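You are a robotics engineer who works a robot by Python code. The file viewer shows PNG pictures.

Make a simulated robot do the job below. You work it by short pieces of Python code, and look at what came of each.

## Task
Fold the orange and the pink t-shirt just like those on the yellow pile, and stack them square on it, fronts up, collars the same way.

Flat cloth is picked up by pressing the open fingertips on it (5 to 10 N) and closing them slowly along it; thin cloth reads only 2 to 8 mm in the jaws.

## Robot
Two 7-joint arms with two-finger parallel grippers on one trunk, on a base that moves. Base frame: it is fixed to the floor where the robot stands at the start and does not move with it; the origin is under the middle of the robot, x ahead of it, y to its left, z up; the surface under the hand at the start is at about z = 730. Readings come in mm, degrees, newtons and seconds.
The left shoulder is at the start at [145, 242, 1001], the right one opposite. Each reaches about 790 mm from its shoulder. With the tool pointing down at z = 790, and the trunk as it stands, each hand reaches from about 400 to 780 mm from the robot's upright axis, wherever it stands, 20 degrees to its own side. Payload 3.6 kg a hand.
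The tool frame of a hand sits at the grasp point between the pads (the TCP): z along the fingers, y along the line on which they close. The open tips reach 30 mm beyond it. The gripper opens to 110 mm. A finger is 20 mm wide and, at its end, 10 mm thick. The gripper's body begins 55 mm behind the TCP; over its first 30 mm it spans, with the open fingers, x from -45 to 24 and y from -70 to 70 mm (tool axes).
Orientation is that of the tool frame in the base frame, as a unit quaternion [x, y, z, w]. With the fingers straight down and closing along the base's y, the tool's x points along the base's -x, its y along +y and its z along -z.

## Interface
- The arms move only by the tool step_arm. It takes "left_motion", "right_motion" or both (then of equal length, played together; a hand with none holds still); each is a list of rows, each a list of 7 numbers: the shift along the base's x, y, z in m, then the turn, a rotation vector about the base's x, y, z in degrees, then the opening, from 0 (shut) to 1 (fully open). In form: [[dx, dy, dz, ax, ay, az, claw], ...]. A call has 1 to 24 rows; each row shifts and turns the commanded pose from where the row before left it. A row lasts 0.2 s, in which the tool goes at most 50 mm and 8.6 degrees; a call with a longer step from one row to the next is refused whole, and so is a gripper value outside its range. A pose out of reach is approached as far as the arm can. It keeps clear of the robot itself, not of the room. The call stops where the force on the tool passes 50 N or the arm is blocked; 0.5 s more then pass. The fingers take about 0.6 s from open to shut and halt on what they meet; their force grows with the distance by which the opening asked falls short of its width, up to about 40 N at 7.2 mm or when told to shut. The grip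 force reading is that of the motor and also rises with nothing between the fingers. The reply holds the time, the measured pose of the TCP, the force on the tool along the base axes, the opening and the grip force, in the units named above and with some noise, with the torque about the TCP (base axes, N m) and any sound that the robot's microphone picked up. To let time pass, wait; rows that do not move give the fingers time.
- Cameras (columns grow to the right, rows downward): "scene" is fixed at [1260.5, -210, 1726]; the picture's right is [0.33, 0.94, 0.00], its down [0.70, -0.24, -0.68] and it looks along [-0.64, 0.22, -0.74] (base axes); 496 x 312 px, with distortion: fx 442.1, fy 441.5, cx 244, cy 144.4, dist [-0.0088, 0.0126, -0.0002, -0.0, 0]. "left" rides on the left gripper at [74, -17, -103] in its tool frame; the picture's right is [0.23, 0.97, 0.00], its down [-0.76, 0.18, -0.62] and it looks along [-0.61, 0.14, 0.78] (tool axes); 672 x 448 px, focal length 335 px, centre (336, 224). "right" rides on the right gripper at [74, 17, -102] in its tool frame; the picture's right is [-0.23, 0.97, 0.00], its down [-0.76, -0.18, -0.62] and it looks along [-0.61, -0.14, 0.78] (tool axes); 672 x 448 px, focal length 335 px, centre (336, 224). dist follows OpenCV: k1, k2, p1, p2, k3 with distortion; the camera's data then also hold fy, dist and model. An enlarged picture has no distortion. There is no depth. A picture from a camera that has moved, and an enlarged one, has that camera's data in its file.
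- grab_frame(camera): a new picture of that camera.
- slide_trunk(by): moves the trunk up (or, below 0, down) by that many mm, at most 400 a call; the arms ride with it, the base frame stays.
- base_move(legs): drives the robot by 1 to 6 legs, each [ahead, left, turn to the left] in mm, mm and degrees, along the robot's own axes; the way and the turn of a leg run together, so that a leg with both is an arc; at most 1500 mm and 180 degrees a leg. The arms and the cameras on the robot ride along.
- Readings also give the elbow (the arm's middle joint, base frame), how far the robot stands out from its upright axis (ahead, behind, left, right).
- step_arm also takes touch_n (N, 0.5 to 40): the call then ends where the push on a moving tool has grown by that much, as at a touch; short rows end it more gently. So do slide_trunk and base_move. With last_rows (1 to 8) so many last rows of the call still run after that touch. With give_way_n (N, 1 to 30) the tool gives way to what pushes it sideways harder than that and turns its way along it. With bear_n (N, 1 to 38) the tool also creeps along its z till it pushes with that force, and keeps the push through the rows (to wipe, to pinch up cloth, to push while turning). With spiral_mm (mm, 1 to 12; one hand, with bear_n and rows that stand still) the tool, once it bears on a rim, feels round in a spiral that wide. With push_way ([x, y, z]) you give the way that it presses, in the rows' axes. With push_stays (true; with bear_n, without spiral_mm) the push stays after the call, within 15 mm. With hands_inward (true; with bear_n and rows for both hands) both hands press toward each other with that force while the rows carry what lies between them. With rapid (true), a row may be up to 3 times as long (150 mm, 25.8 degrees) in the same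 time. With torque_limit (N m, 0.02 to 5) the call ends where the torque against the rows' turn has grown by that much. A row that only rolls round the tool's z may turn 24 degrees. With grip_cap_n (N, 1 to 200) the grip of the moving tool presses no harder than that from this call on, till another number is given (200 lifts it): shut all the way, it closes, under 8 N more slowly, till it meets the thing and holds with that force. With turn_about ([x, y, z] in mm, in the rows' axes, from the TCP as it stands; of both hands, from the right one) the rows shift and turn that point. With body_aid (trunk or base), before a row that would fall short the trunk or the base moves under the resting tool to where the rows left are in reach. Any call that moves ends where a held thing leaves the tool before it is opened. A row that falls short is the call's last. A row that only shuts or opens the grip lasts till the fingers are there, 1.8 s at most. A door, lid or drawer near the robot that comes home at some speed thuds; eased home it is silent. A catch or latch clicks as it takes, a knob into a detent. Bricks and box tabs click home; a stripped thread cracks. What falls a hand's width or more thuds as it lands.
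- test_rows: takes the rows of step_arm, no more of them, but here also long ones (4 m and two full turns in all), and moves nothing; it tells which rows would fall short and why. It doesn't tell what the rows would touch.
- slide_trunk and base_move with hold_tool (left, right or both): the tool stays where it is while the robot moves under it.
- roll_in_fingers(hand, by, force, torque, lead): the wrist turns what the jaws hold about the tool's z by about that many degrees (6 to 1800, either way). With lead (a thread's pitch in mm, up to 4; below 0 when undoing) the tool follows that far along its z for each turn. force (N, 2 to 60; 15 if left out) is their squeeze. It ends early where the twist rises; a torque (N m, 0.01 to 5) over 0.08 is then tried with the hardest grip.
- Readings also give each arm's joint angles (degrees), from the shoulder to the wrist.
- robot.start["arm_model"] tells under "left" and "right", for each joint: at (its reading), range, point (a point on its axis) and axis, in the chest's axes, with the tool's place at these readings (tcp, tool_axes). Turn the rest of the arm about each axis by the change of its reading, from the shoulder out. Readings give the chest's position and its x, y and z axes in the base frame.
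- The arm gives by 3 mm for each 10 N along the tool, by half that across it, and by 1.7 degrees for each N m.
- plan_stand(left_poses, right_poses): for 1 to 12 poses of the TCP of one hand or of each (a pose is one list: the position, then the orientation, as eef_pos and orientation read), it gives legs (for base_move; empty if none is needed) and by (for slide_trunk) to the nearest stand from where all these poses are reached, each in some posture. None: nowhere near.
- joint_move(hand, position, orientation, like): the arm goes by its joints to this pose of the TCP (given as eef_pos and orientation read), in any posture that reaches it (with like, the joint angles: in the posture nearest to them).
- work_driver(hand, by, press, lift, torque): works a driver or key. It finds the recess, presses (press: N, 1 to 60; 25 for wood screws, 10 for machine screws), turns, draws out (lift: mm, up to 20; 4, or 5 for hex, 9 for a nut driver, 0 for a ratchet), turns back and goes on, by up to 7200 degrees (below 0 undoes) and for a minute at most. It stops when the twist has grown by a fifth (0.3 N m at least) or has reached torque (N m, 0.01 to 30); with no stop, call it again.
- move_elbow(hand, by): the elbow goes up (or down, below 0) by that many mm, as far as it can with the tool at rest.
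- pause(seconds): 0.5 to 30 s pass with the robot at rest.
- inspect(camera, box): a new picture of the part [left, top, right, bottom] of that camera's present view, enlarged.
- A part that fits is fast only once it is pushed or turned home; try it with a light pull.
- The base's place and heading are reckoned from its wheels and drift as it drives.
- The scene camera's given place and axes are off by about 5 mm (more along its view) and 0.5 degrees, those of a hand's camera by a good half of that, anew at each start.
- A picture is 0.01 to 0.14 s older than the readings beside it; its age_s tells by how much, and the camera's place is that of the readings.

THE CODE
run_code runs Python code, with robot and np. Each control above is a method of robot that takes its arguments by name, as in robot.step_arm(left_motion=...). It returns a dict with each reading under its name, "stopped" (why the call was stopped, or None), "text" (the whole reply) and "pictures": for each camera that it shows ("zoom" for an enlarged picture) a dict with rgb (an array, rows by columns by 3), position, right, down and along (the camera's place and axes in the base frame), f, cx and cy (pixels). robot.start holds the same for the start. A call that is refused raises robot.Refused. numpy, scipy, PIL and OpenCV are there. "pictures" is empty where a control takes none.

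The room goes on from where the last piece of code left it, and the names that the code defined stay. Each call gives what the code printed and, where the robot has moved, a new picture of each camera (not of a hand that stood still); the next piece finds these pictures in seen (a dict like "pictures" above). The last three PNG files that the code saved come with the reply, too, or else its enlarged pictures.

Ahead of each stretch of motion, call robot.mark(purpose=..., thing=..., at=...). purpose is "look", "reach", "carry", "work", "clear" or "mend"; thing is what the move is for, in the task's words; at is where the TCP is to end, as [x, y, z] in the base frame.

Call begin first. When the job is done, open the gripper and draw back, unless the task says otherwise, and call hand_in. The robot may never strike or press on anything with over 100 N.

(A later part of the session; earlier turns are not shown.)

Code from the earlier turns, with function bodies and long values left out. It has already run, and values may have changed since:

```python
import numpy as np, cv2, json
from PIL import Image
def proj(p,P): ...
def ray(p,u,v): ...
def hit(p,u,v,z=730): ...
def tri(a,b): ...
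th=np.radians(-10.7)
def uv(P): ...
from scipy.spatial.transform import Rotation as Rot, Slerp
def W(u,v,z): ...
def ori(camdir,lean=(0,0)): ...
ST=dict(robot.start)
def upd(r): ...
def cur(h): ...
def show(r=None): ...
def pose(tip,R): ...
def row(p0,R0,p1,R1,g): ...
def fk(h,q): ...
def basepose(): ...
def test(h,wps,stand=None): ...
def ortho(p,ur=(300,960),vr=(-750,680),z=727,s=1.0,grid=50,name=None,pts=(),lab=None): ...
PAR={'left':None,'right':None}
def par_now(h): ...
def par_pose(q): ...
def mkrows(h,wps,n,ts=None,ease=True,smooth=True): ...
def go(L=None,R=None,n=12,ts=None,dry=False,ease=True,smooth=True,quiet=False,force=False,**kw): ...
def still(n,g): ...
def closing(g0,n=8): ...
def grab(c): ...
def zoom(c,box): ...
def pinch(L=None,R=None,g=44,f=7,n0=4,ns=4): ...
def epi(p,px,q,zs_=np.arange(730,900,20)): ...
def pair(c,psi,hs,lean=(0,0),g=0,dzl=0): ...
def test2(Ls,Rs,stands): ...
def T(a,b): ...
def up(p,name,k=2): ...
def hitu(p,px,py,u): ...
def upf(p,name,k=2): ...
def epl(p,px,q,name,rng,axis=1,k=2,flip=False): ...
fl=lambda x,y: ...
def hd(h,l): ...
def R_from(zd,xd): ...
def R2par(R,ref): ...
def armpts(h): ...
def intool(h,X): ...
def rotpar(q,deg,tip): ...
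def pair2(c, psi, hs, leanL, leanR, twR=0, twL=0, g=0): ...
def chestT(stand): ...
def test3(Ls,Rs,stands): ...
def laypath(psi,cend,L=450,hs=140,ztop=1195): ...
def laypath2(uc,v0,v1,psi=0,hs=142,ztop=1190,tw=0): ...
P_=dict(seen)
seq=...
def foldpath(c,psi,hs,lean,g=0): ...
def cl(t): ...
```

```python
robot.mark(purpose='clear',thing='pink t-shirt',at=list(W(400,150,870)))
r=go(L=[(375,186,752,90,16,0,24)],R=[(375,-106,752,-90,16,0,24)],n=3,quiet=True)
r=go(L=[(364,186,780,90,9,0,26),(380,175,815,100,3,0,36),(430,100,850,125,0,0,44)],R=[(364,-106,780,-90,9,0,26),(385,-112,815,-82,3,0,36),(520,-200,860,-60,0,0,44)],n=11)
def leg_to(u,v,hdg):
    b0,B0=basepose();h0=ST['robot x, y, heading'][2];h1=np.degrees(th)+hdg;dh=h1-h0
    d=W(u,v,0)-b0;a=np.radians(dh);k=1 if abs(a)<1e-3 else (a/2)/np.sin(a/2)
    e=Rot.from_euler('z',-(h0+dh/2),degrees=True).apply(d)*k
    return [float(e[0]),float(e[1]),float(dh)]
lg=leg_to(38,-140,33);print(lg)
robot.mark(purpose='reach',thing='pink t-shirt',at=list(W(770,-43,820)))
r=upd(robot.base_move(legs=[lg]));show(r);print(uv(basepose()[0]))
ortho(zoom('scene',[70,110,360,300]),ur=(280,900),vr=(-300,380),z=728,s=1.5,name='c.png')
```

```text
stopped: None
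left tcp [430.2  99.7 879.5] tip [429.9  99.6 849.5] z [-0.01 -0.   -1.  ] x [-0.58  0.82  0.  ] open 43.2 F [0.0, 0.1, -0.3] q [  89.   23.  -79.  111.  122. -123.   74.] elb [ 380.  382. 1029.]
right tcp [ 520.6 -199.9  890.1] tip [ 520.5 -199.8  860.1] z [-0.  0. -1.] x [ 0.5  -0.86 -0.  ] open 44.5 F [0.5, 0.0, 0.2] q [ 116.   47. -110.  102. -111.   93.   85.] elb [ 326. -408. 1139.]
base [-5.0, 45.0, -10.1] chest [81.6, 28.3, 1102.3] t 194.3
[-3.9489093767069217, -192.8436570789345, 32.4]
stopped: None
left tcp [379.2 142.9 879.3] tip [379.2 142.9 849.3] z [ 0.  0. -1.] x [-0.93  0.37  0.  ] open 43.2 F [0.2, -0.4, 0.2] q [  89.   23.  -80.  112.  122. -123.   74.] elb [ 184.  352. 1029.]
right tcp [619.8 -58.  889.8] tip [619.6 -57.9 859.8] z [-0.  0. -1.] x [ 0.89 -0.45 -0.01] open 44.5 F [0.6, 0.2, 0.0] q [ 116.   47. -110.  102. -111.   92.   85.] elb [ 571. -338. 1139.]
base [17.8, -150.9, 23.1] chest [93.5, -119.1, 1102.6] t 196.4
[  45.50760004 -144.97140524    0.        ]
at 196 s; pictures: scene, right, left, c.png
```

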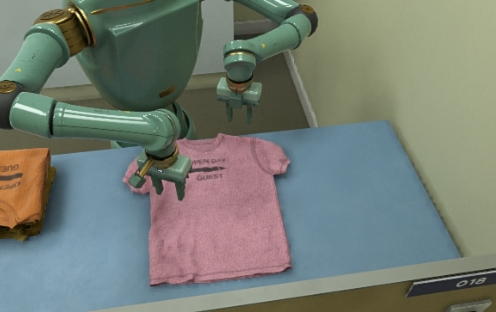

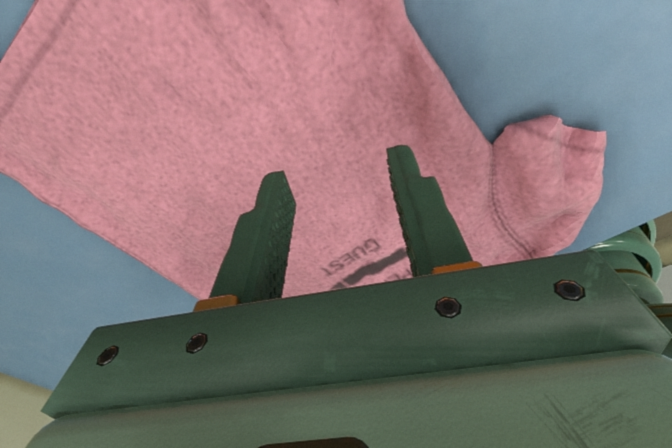

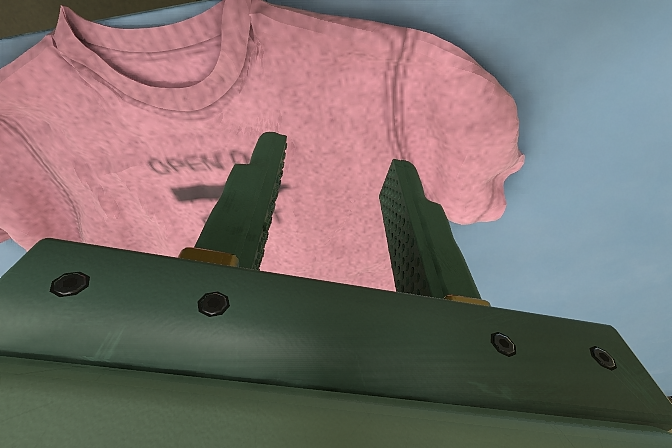

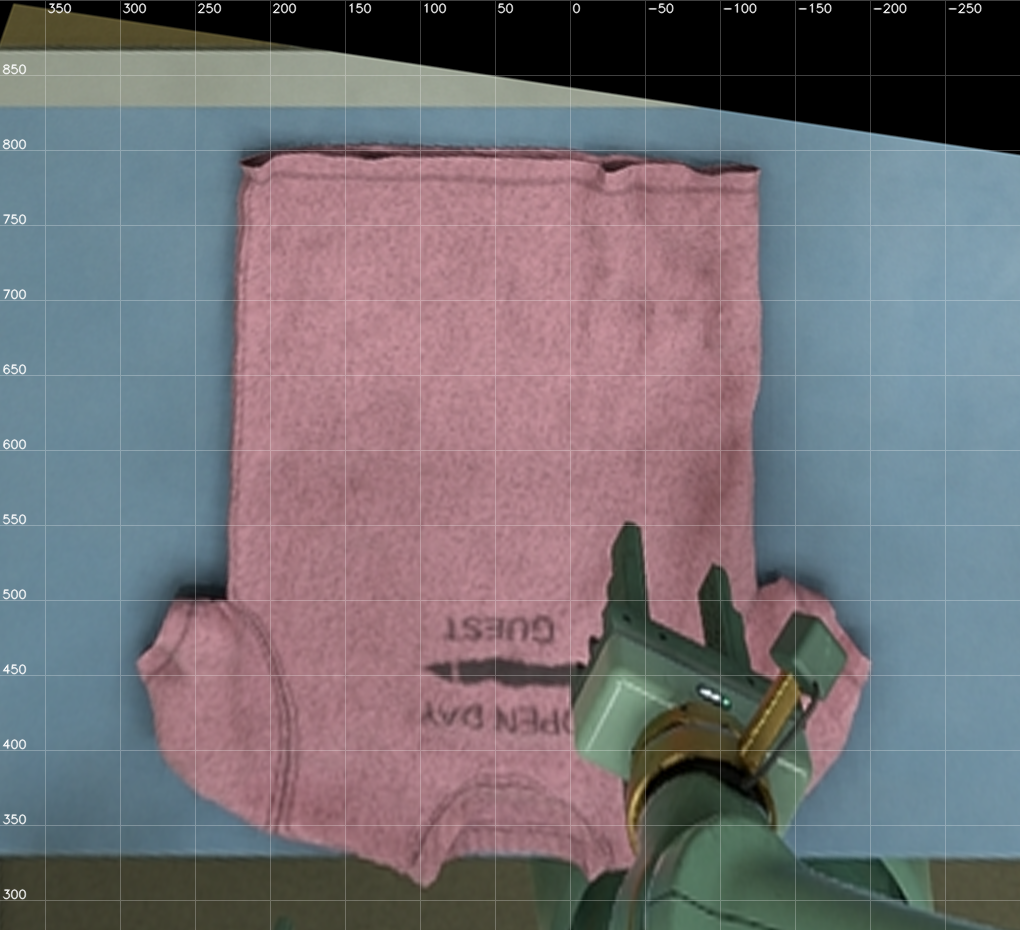

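```python
PAR['left']=par_now('left');PAR['right']=par_now('right');PAR['left'][6]=44;PAR['right'][6]=44
r=go(L=[(360,-46,785,180,0,0,44)],R=[(768,-43,785,0,0,0,44)],n=9)
pl,pr=grab('left'),grab('right')
ortho(pl,ur=(280,560),vr=(-230,230),z=731,s=2.5,name='a.png',pts=[(360,-46)])
ortho(pr,ur=(600,860),vr=(-230,260),z=730,s=2.5,name='b.png',pts=[(768,-43)])
```

```text
stopped: None
left tcp [360.5 -46.8 815. ] tip [360.5 -46.8 785. ] z [ 0. -0. -1.] x [-1.  0. -0.] open 43.2 F [0.5, 0.2, 0.3] q [  85.   -5.  -94.  106.  109. -114.  114.] elb [ 268.  228. 1000.]
right tcp [768.2 -42.9 814.8] tip [768.1 -43.  784.8] z [-0. -0. -1.] x [ 1. -0. -0.] open 44.5 F [0.4, 0.1, 0.3] q [ 102.   30. -111.   50. -102.   87.   26.] elb [ 573. -242. 1083.]
base [17.8, -151.0, 23.1] chest [93.5, -119.2, 1102.8] t 198.8
at 199 s; pictures: scene, right, left, a.png, b.png
```

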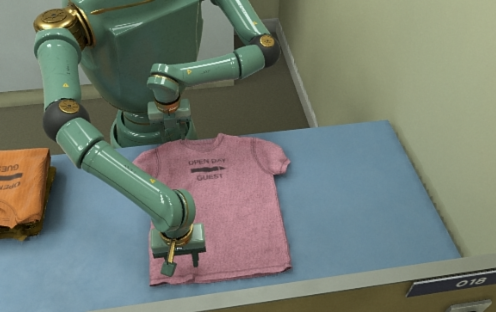

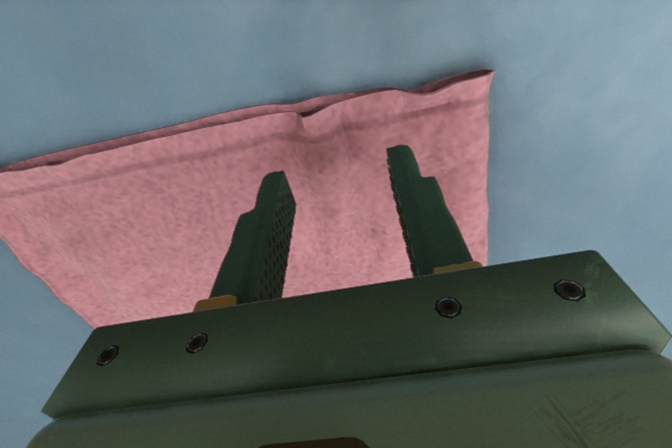

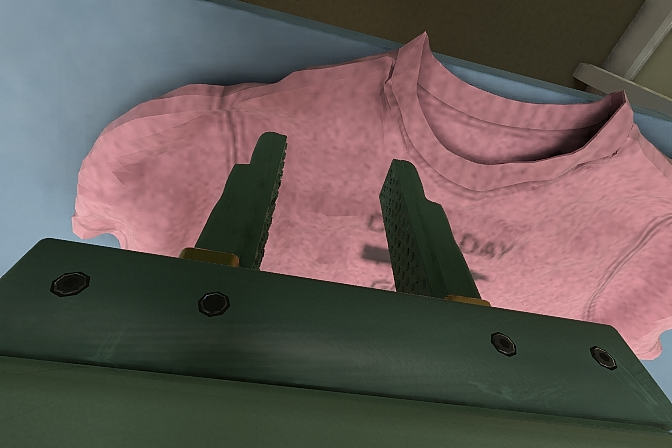

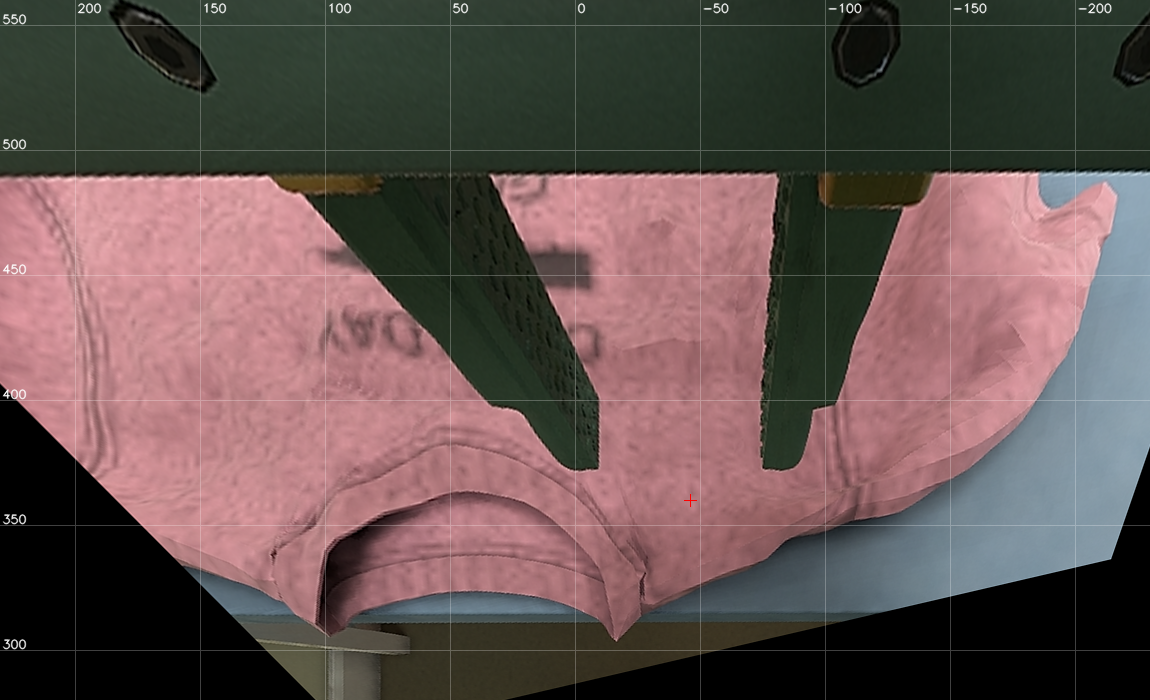

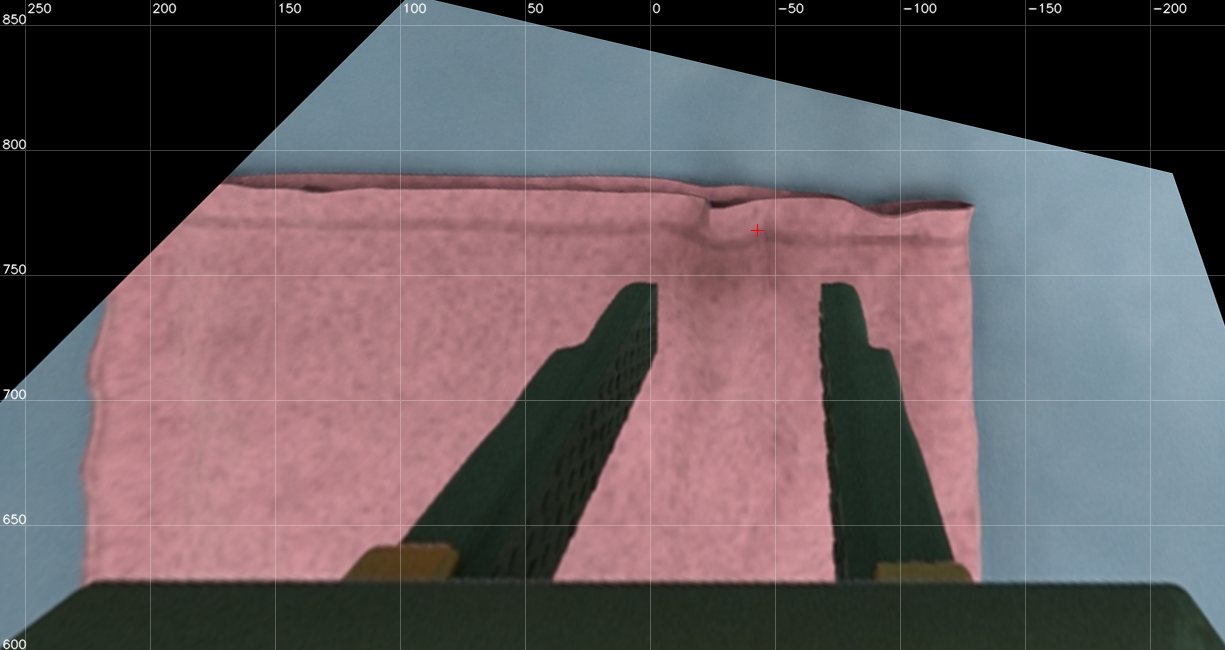

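```python
robot.mark(purpose='reach',thing='pink t-shirt',at=list(W(763,-49,759)))
pinch(L=[(353,-51,736)],R=[(763,-49,734)],n0=5,ns=5)
a=zoom('right',[220,80,460,240]);a=zoom('left',[220,60,460,220])
```

```text
stopped: None
left tcp [352.3 -51.  762.4] tip [352.4 -51.  732.4] z [ 0.  0. -1.] x [-1.  0. -0.] open 6.1 F [0.6, 0.7, 7.8] q [  78.   -4.  -98.  103.  100. -111.  111.] elb [254. 221. 961.]
right tcp [763.4 -48.6 758. ] tip [763.5 -48.5 728. ] z [ 0.  0. -1.] x [ 1. -0.  0.] open 3.4 F [0.1, 0.7, 6.4] q [  96.   29. -110.   47. -101.   80.   28.] elb [ 569. -239. 1050.]
base [17.8, -151.0, 23.1] chest [92.4, -119.0, 1102.9] t 210.2
at 210 s; pictures: scene, right, left, 382_zoom.png, 383_zoom.png
```

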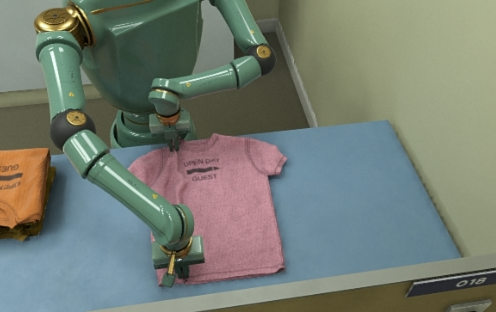

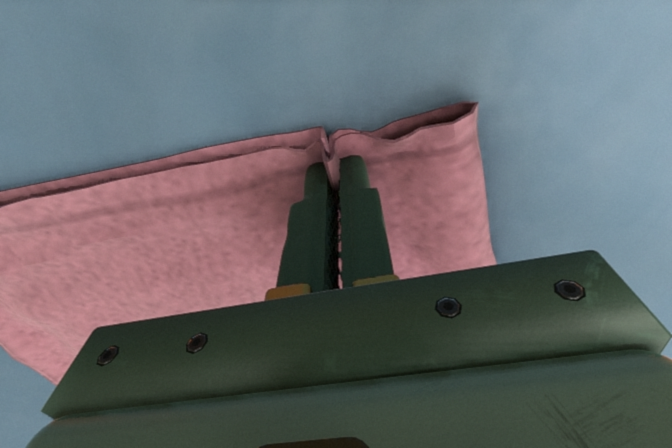

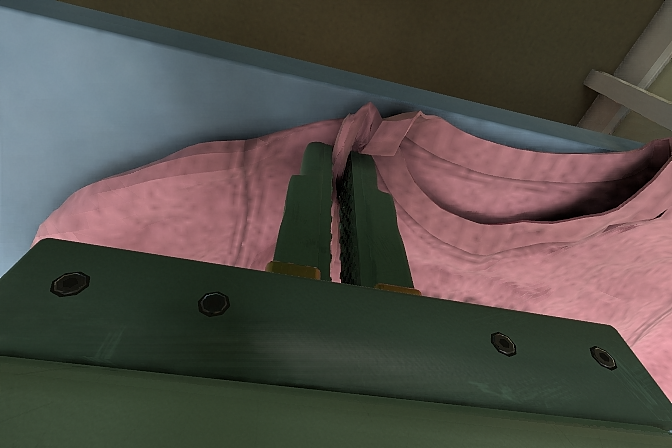

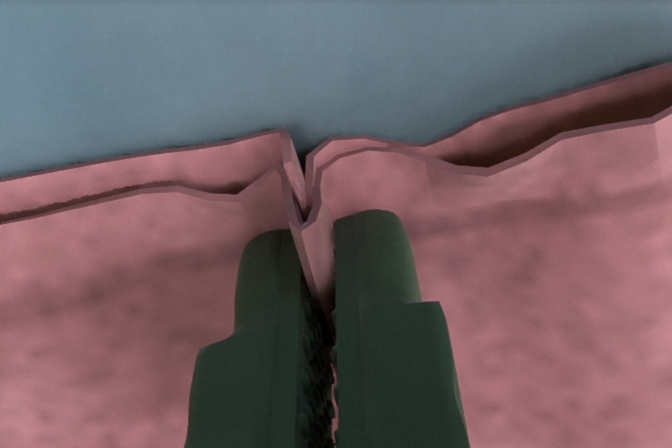

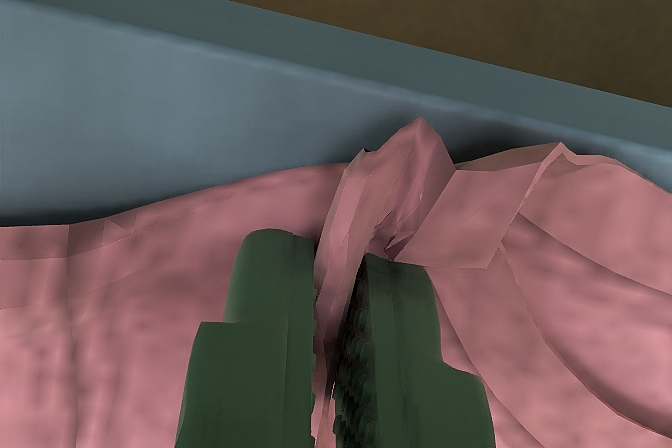

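```python
seq=[pair((562,-30,800),0,207,(3,2),dzl=3),pair((572,25,910),-4,208,(12,8),dzl=2),pair((585,80,1040),-24,208,(22,14),dzl=1),pair((595,120,1090),-56,208,(29,19))]
go(L=[s[0] for s in seq],R=[s[1] for s in seq],n=24,dry=True)
robot.mark(purpose='work',thing='pink t-shirt',at=list(W(700,-60,1115)))
r=go(L=[s[0] for s in seq],R=[s[1] for s in seq],n=24)
```

```text
[(np.float64(27.2), np.float64(4.9)), (np.float64(26.2), np.float64(4.6))] every row is in reach
stopped: None
left tcp [ 464.7  284.1 1111.9] tip [ 478.9  293.5 1087.2] z [ 0.47  0.31 -0.82] x [-0.56  0.83 -0.01] open 3.7 F [1.4, 0.2, 0.0] q [ 103.   25.  -57.  100.  114. -141.   25.] elb [ 177.  365. 1111.]
right tcp [ 697.1  -61.8 1111.1] tip [ 711.2  -52.7 1086.2] z [ 0.47  0.31 -0.83] x [ 0.56 -0.83  0.01] open 3.4 F [0.3, 0.4, -0.7] q [ 135.   56.  -99.  103. -123.   95.  109.] elb [ 543. -394. 1199.]
base [17.8, -151.0, 23.1] chest [93.3, -119.4, 1103.5] t 215.6
at 216 s; pictures: scene, right, left
```

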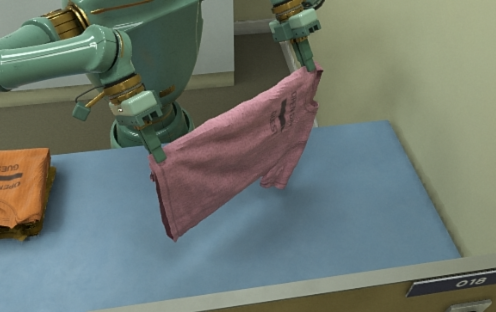

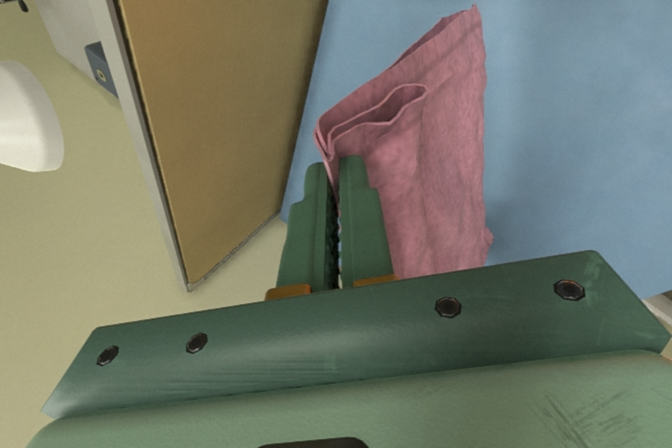

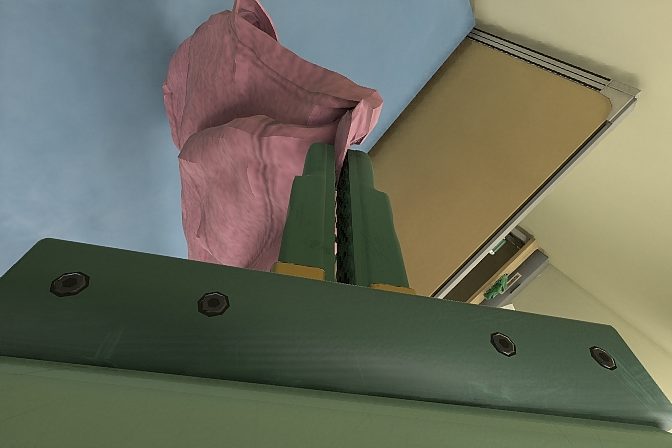

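```python
lg=leg_to(35,-25,0.3);print(lg)
robot.mark(purpose='work',thing='pink t-shirt',at=list(W(630,-110,1112)))
r=upd(robot.base_move(legs=[lg]));PAR['left']=par_now('left');PAR['right']=par_now('right');show(r);print(uv(basepose()[0]))
seq=[pair((835,-25,1075),-90,208,(58,0),dzl=1),pair((770,-25,1020),-90,208,(52,0),dzl=2),pair((680,-25,935),-90,208,(42,0),dzl=2),pair((580,-25,838),-90,208,(30,0),dzl=3),pair((485,-25,744),-90,208,(22,0),dzl=3)]
print(cl(test3([s[0] for s in seq],[s[1] for s in seq],[None]*5)))
```

```text
[25.503349561563258, 119.57481582141891, -33.5]
stopped: None
left tcp [ 621.   100.7 1111.6] tip [ 638.   100.7 1086.9] z [ 0.57  0.   -0.82] x [-0.01  1.   -0.01] open 3.7 F [1.3, -0.7, -0.1] q [ 103.   25.  -57.  100.  114. -141.   25.] elb [ 426.  328. 1111.]
right tcp [ 623.4 -316.9 1110.1] tip [ 640.3 -316.8 1085.3] z [ 0.56  0.   -0.83] x [ 0.01 -1.    0.  ] open 3.4 F [0.4, 0.2, -1.0] q [ 134.   56.  -99.  104. -123.   94.  110.] elb [ 310. -509. 1197.]
base [26.5, -30.7, -10.4] chest [109.5, -46.6, 1103.4] t 217.8
[ 31.7392042  -25.24604755   0.        ]
every row is in reach
at 218 s; pictures: scene, right, left
```

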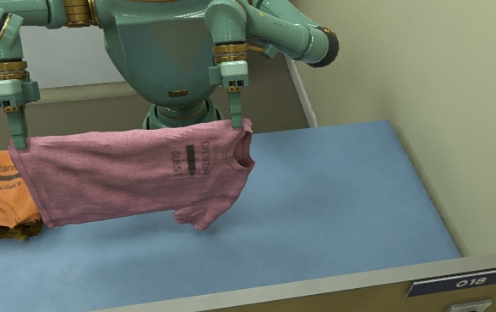

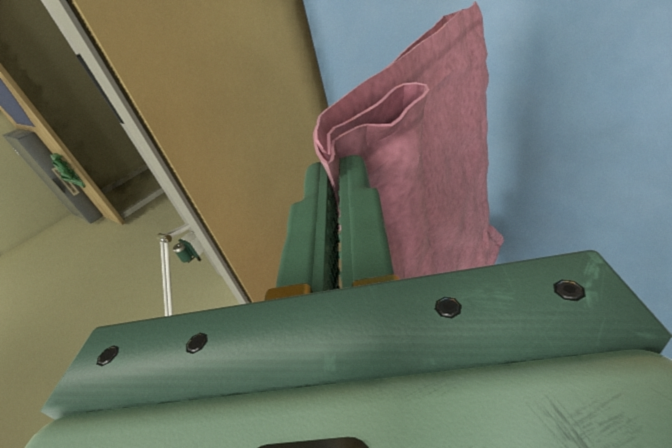

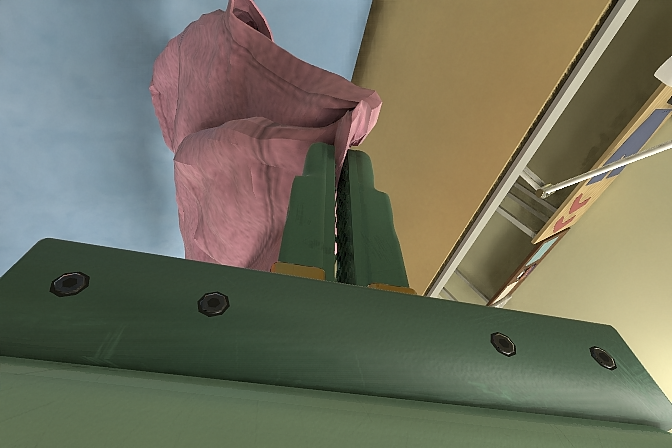

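```python
robot.mark(purpose='work',thing='pink t-shirt',at=list(W(474,-25,772)))
s=pair((848,-25,1078),-90,209,(60,0),dzl=1)
r=go(L=[s[0]],R=[s[1]],n=12,quiet=True)
seq=[pair((825,-25,1048),-90,209,(57,0),dzl=1),pair((770,-25,998),-90,209,(52,0),dzl=2),pair((665,-25,890),-90,209,(38,0),dzl=2),pair((575,-25,815),-90,209,(28,0),dzl=3),pair((485,-25,744),-90,209,(22,0),dzl=3)]
r=go(L=[s[0] for s in seq],R=[s[1] for s in seq],n=24)
ortho(zoom('scene',[70,130,340,300]),ur=(380,900),vr=(-320,300),z=728,s=1.7,name='c.png')
```

```text
stopped: None
left tcp [472.2 183.7 775.9] tip [483.5 183.7 748.1] z [ 0.38  0.   -0.93] x [0. 1. 0.] open 3.7 F [0.8, -0.6, 0.1] q [  44.   48.  -55.  130.   70. -112.   10.] elb [262. 434. 914.]
right tcp [ 472.2 -234.5  772.8] tip [ 483.7 -234.5  745.1] z [ 0.38  0.   -0.92] x [ 0. -1. -0.] open 3.4 F [0.5, 0.3, -0.6] q [  94.   53. -114.  130. -163.   83.  158.] elb [ 343. -498. 1054.]
base [26.5, -30.6, -10.4] chest [109.5, -46.8, 1103.0] t 226.5
at 226 s; pictures: scene, right, left, c.png
```

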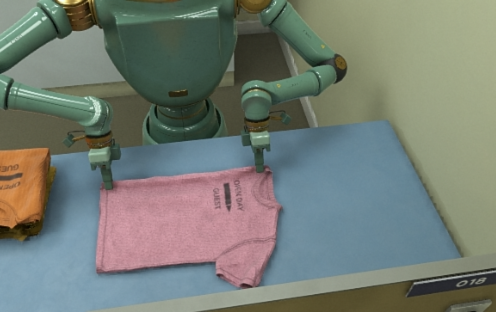

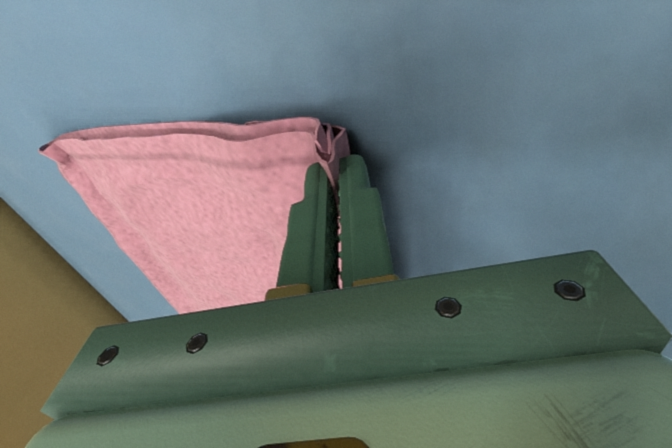

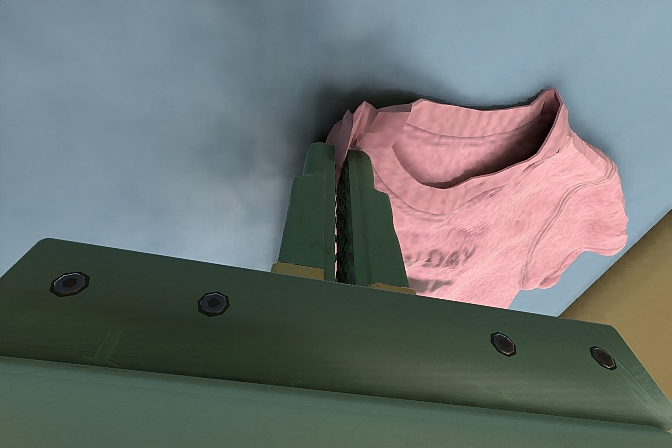

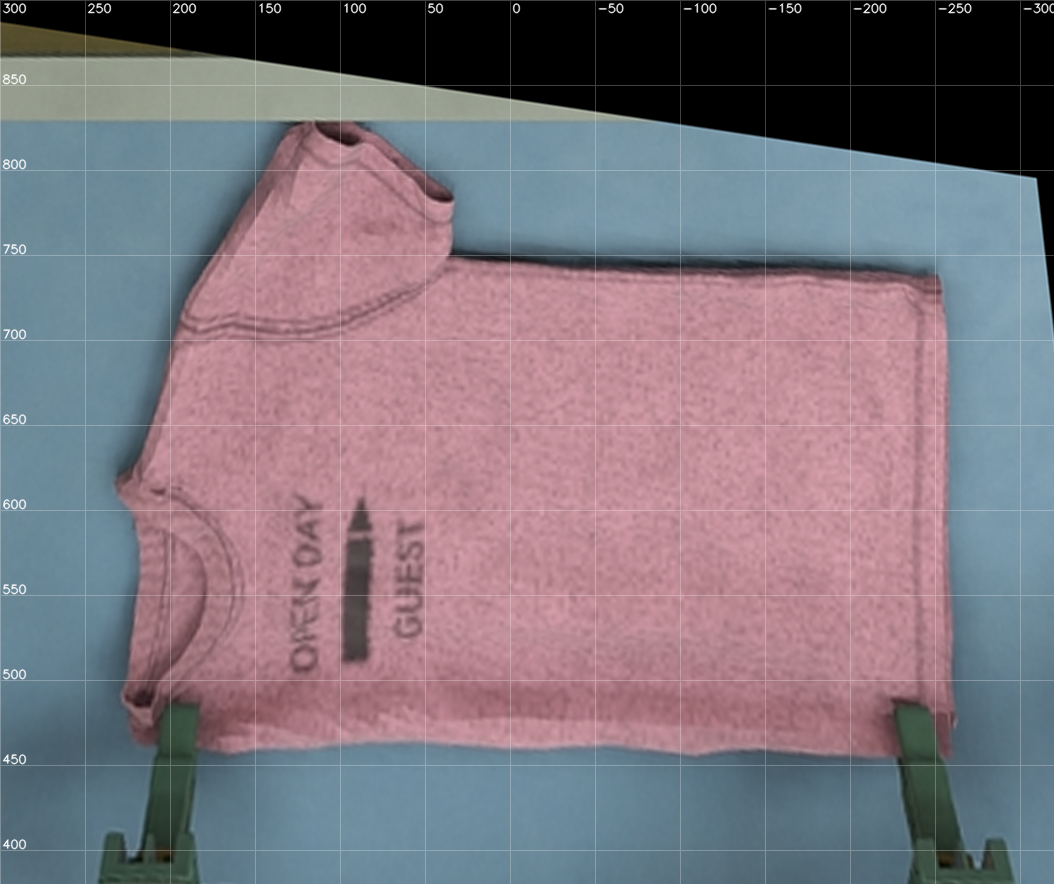

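```python
robot.mark(purpose='clear',thing='pink t-shirt',at=list(W(468,184,802)))
r=go(L=[(484,184,748,90,21,0,24)],R=[(484,-234,745,-90,21,0,24)],n=3,quiet=True)
robot.mark(purpose='reach',thing='pink t-shirt',at=list(W(650,184,815)))
Lw=[(473,184,775,90,14,0,26),(500,184,803,90,9,0,36),(648,184,785,90,0,0,44)];Rw=[(473,-234,772,-90,14,0,26),(500,-234,800,-90,9,0,36),(645,-232,785,-90,0,0,44)]
r=go(L=Lw,R=Rw,n=12)
pl,pr=grab('left'),grab('right')
ortho(pl,ur=(420,860),vr=(0,280),z=733,s=2.2,name='a.png')
ortho(pr,ur=(420,860),vr=(-320,-40),z=731,s=2.2,name='b.png')
ortho(zoom('scene',[70,130,340,300]),ur=(400,880),vr=(-320,300),z=733,s=1.8,name='c.png')
```

```text
stopped: None
left tcp [648.5 184.3 814.8] tip [648.4 184.4 784.8] z [-0.  0. -1.] x [0. 1. 0.] open 43.9 F [0.4, -0.5, -0.2] q [  72.   23.  -50.   71.   99. -128.  -12.] elb [396. 320. 962.]
right tcp [ 644.8 -231.9  815. ] tip [ 644.9 -231.8  785. ] z [ 0.  0. -1.] x [-0. -1. -0.] open 43.9 F [0.3, 0.3, -0.2] q [ 101.   31. -104.   73. -113.   88.  107.] elb [ 420. -400. 1081.]
base [26.5, -30.6, -10.4] chest [109.6, -46.7, 1103.1] t 230.6
at 231 s; pictures: scene, right, left, a.png, b.png, c.png
```

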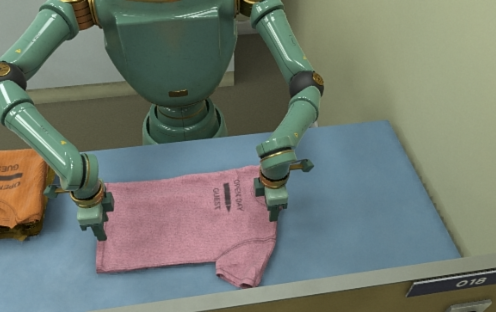

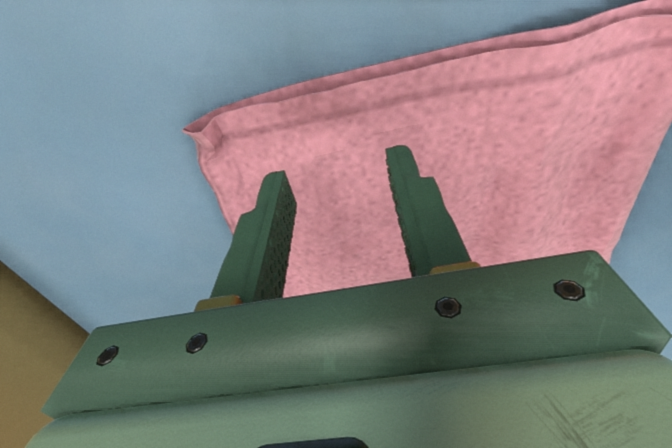

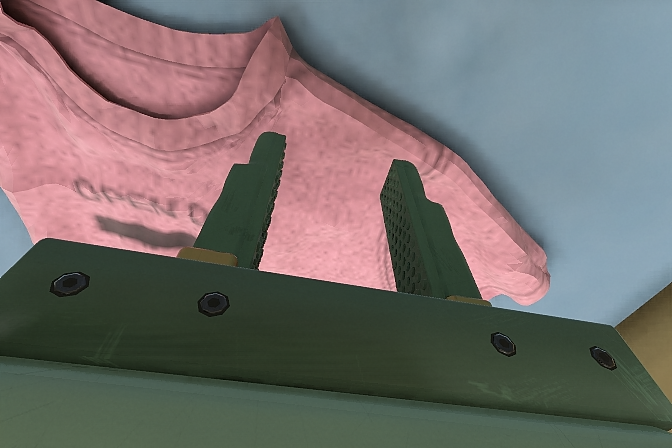

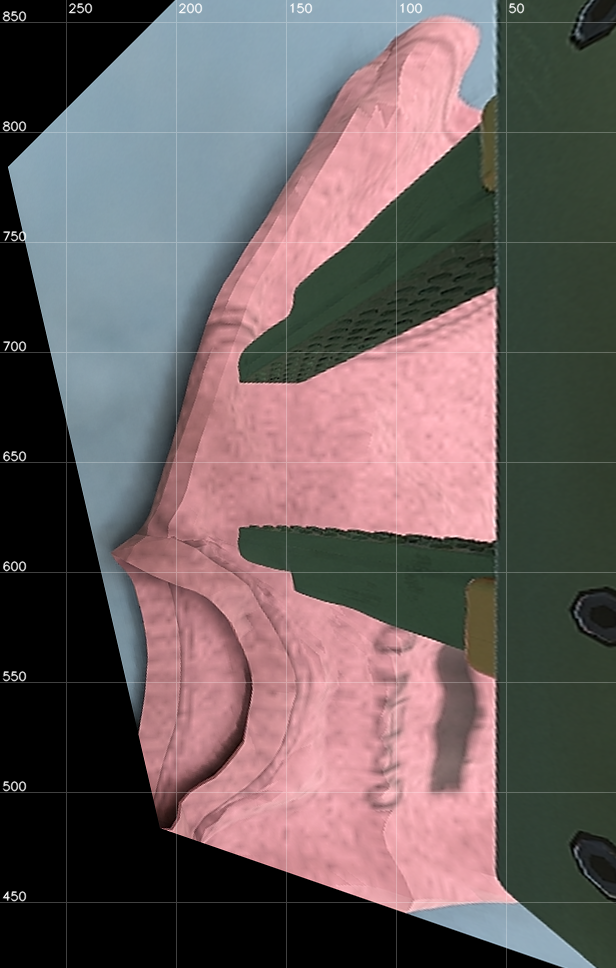

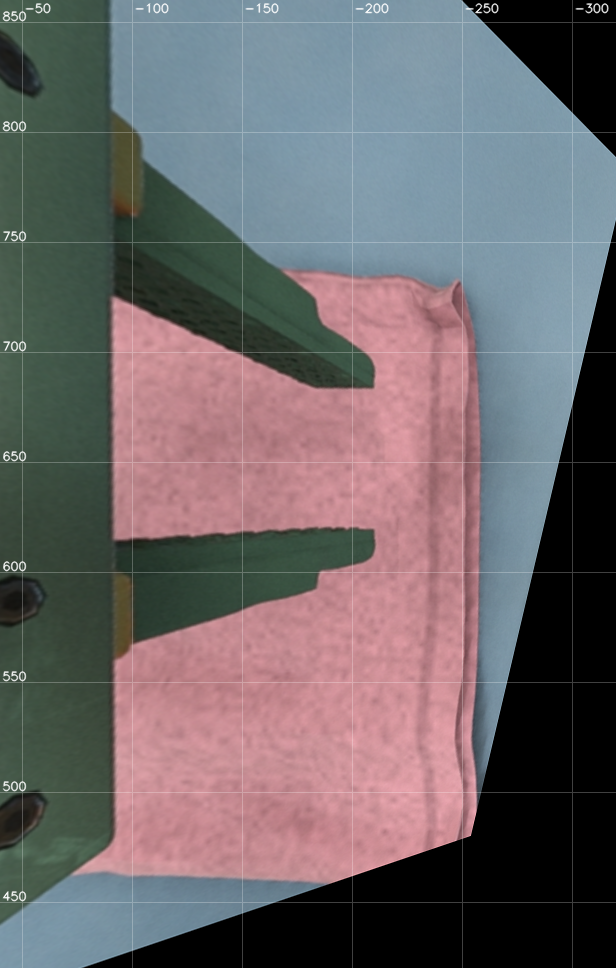

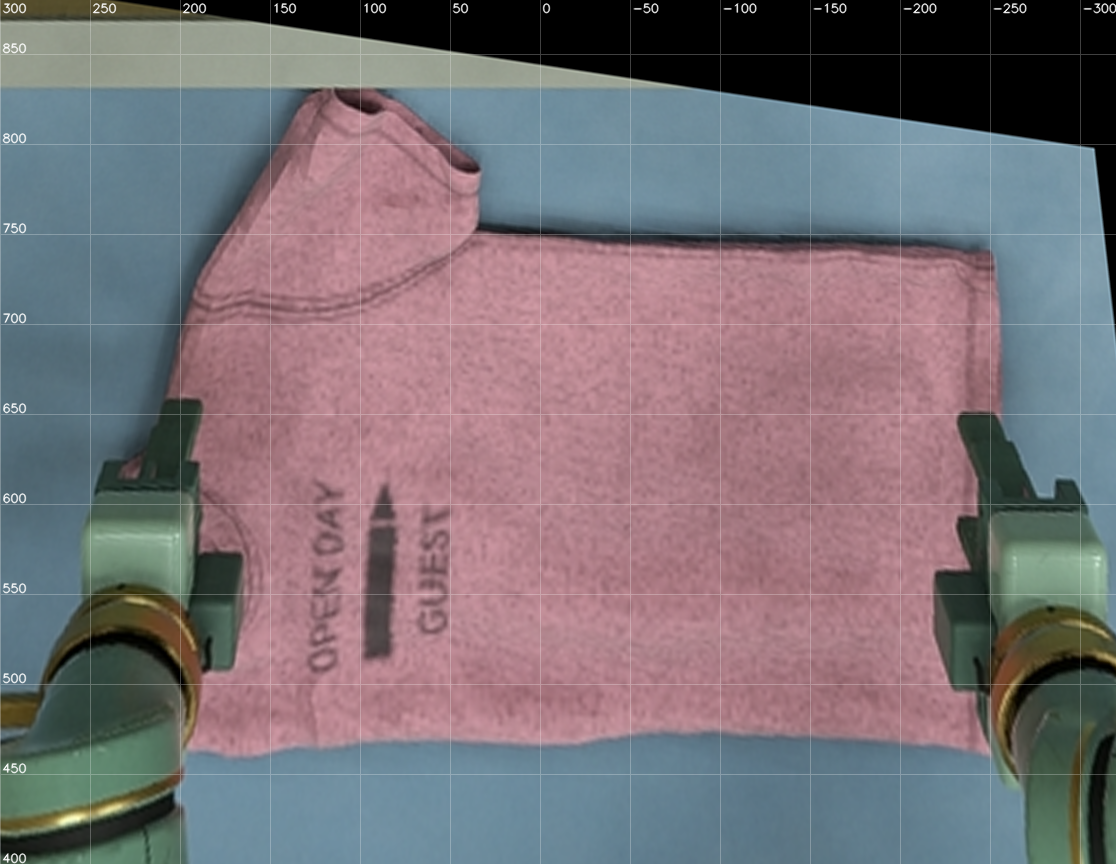

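```python
robot.mark(purpose='reach',thing='pink t-shirt',at=list(W(649,182,762)))
pinch(L=[(649,182,736)],R=[(648,-234,733)],n0=5,ns=5)
a=zoom('right',[220,80,460,240]);a=zoom('left',[220,60,460,220])
zc_=zoom('scene',[70,130,340,300]);ortho(zc_,ur=(400,880),vr=(-320,300),z=735,s=1.8,name='c.png')
Image.fromarray(zoom('right',[220,80,460,240])['rgb']).save('a.png');Image.fromarray(a['rgb']).save('b.png')
```

```text
stopped: None
left tcp [648.3 181.7 763.3] tip [648.5 181.6 733.3] z [ 0. -0. -1.] x [ 0.  1. -0.] open 3.4 F [-1.6, -0.8, 7.2] q [  68.   21.  -50.   66.   90. -118.  -20.] elb [387. 309. 941.]
right tcp [ 647.6 -233.9  758.3] tip [ 647.8 -233.8  728.3] z [ 0.01  0.   -1.  ] x [-0. -1. -0.] open 3.1 F [1.4, 0.2, 6.7] q [  94.   28. -104.   67. -114.   82.  107.] elb [ 421. -388. 1046.]
base [26.5, -30.6, -10.4] chest [108.3, -46.5, 1103.5] t 237.1
at 237 s; pictures: scene, right, left, c.png, a.png, b.png
```

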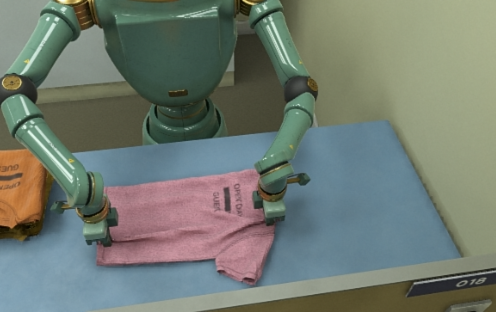

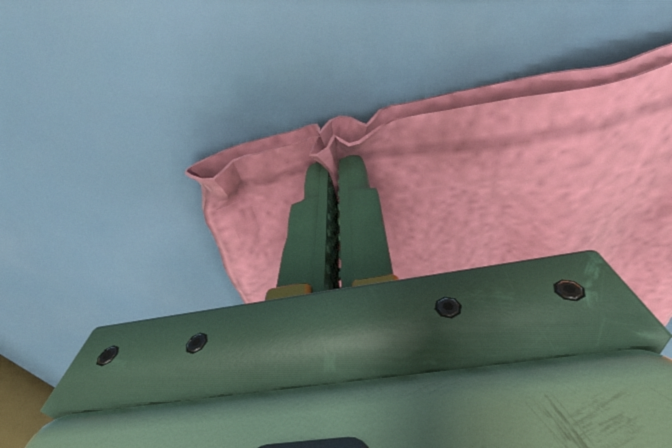

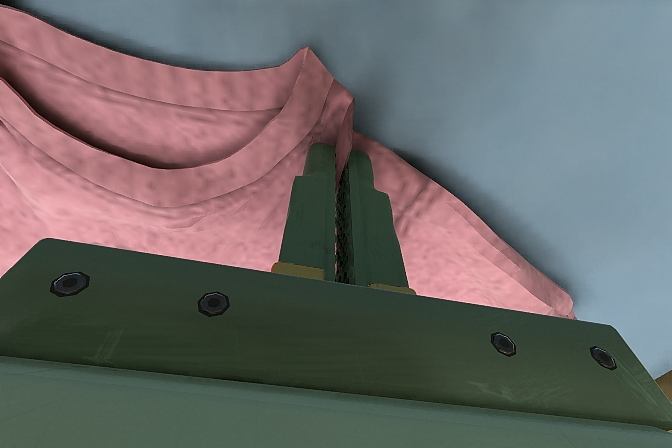

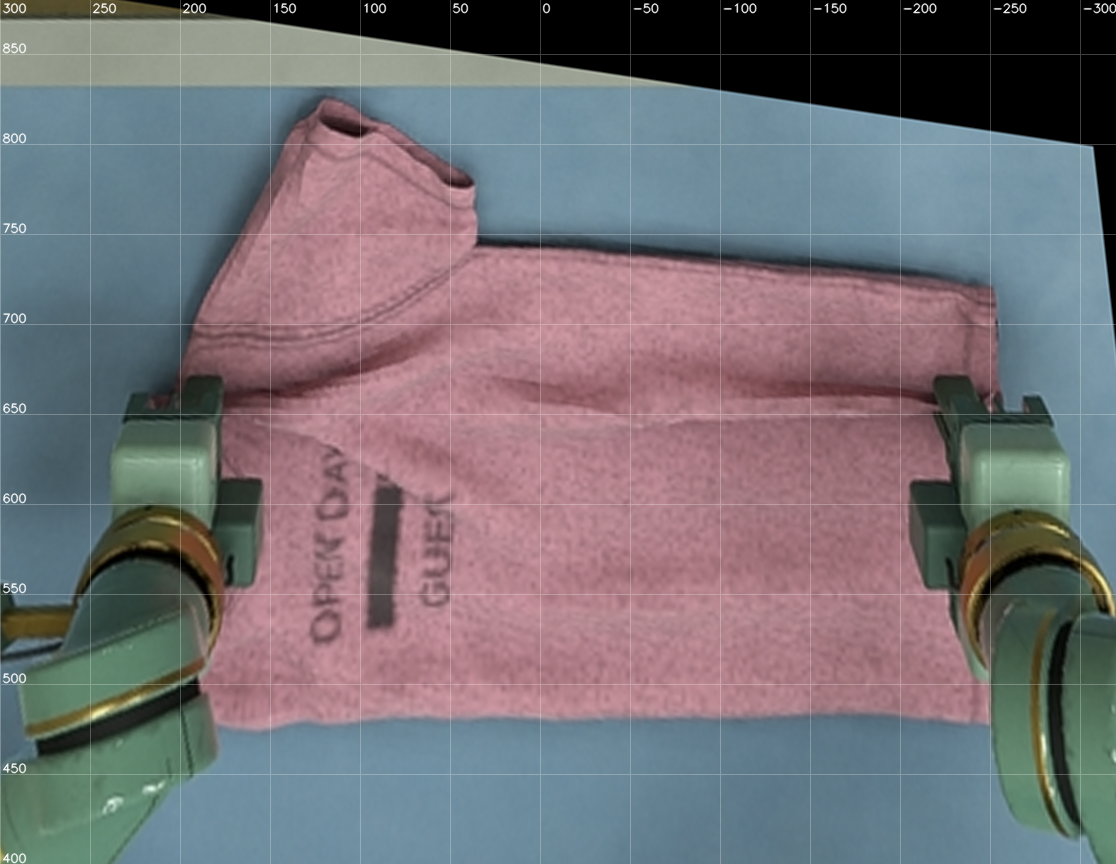

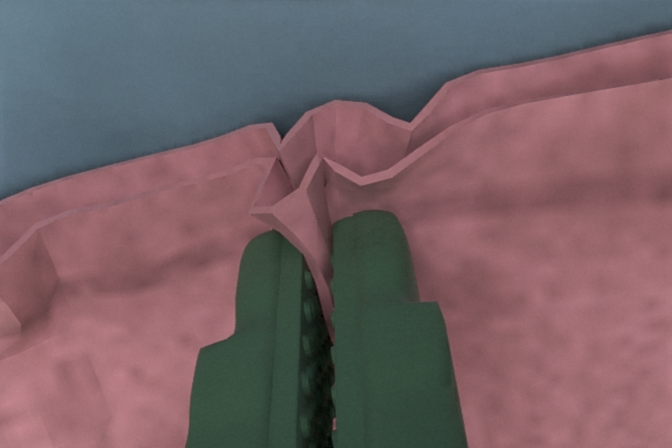

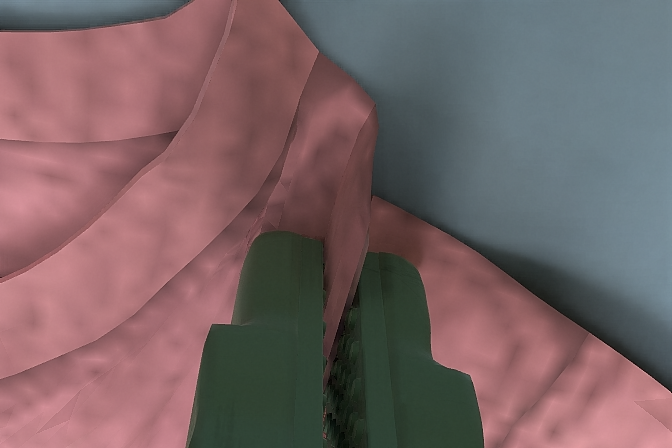

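```python
robot.mark(purpose='work',thing='pink t-shirt',at=list(W(485,183,945)))
Lw=[(620,183,785,90,0,0,0),(555,184,862,90,-3,0,0),(482,184,916,90,-7,0,0)];Rw=[(620,-235,782,-90,0,0,0),(555,-236,860,-90,-3,0,0),(482,-236,913,-90,-7,0,0)]
r=go(L=Lw,R=Rw,n=13)
zs=zoom('scene',[70,105,300,240]);up(zs,'a.png')
```

```text
stopped: None
left tcp [485.6 184.3 942.3] tip [482.  184.6 912.5] z [-0.12  0.01 -0.99] x [-0.    1.    0.01] open 3.4 F [0.3, -0.6, -0.4] q [  94.   47.  -71.  114.  145. -135.   28.] elb [ 364.  426. 1067.]
right tcp [ 486.  -236.3  938.9] tip [ 482.2 -236.3  909.1] z [-0.13 -0.   -0.99] x [-0. -1.  0.] open 3.1 F [0.6, 0.2, -0.4] q [ 117.   49. -101.  114. -110.  108.  120.] elb [ 359. -483. 1147.]
base [26.5, -30.6, -10.4] chest [109.7, -46.6, 1103.0] t 240.3
at 240 s; pictures: scene, right, left, a.png
```

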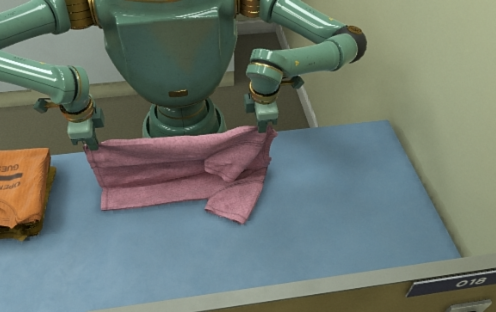

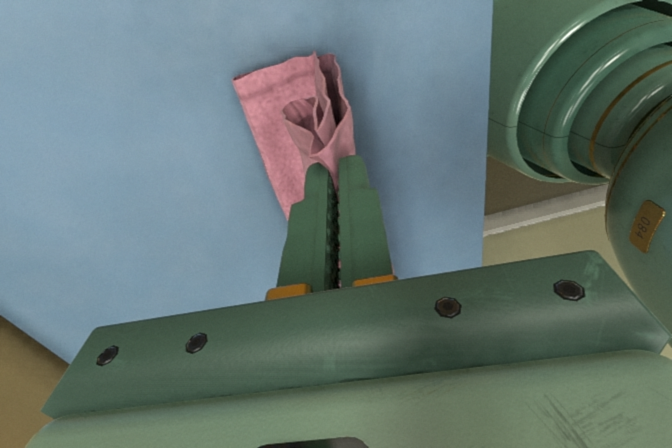

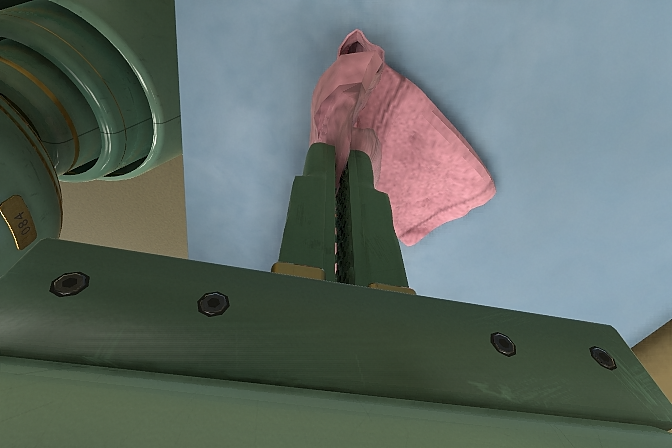

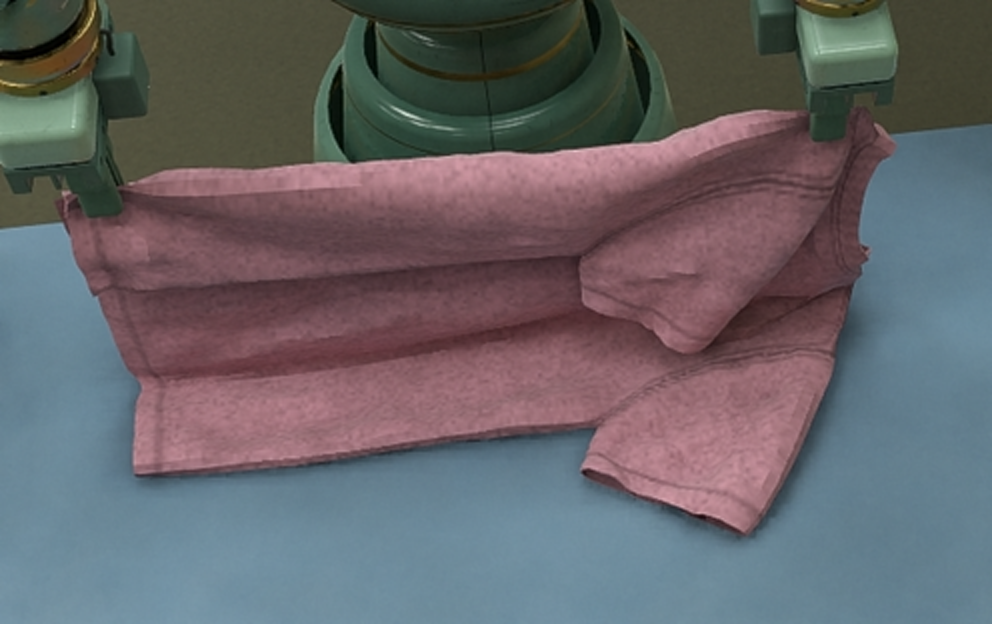

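```python
P_=dict(seen)
print('hem flap corner',uv(hit(P_['right'],232,79,730)).round(),'sleeve tip',uv(hit(P_['left'],496,192,731)).round(),'shoulder seam',uv(hit(P_['left'],407,80,733)).round())
for px in [(133,475),(750,533),(835,355),(597,430),(695,352)]: print(px,uv(hit(zs,px[0]/2,px[1]/2,730)).round(),uv(hit(zs,px[0]/2,px[1]/2,760)).round())
```

```text
hem flap corner [ 549. -250.  730.] sleeve tip [648. 111. 731.] shoulder seam [522. 191. 733.]
(133, 475) [ 554. -253.  730.] [ 576. -245.  760.]
(750, 533) [653. 121. 730.] [672. 119. 760.]
(835, 355) [526. 197. 730.] [549. 192. 760.]
(597, 430) [563.  36. 730.] [585.  36. 760.]
(695, 352) [510. 106. 730.] [533. 104. 760.]
at 240 s; pictures: none, as the robot has not moved
```

```python
robot.mark(purpose='work',thing='pink t-shirt',at=list(W(642,184,779)))
Lw=[(460,184,901,90,-10,0,0),(457,184,882,90,-12,0,0),(490,184,870,90,-14,0,0),(530,184,842,90,-16,0,0),(585,184,793,90,-18,0,0),(632,184,754,90,-20,0,0)]
Rw=[(463,-236,899,-90,-10,0,0),(460,-236,882,-90,-12,0,0),(490,-236,869,-90,-14,0,0),(530,-236,840,-90,-16,0,0),(585,-236,790,-90,-18,0,0),(633,-236,746,-90,-20,0,0)]
r=go(L=Lw,R=Rw,n=21)
ortho(zoom('scene',[70,130,340,300]),ur=(400,760),vr=(-320,300),z=740,s=1.8,name='c.png')
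```

```text
stopped: None
left tcp [641.8 184.1 782.2] tip [631.5 183.9 754. ] z [-0.34 -0.01 -0.94] x [ 0.    1.   -0.01] open 3.4 F [0.5, -0.3, -0.1] q [  82.   11.  -62.   35.  114. -132.  -22.] elb [428. 254. 999.]
right tcp [ 642.5 -236.1  774.7] tip [ 632.4 -236.2  746.5] z [-0.34 -0.   -0.94] x [ 0.01 -1.    0.  ] open 3.1 F [0.4, 0.3, -0.1] q [  95.   13. -111.   36. -103.  108.   76.] elb [ 441. -311. 1045.]
base [26.5, -30.6, -10.4] chest [109.5, -46.5, 1103.8] t 244.9
at 245 s; pictures: scene, right, left, c.png
```

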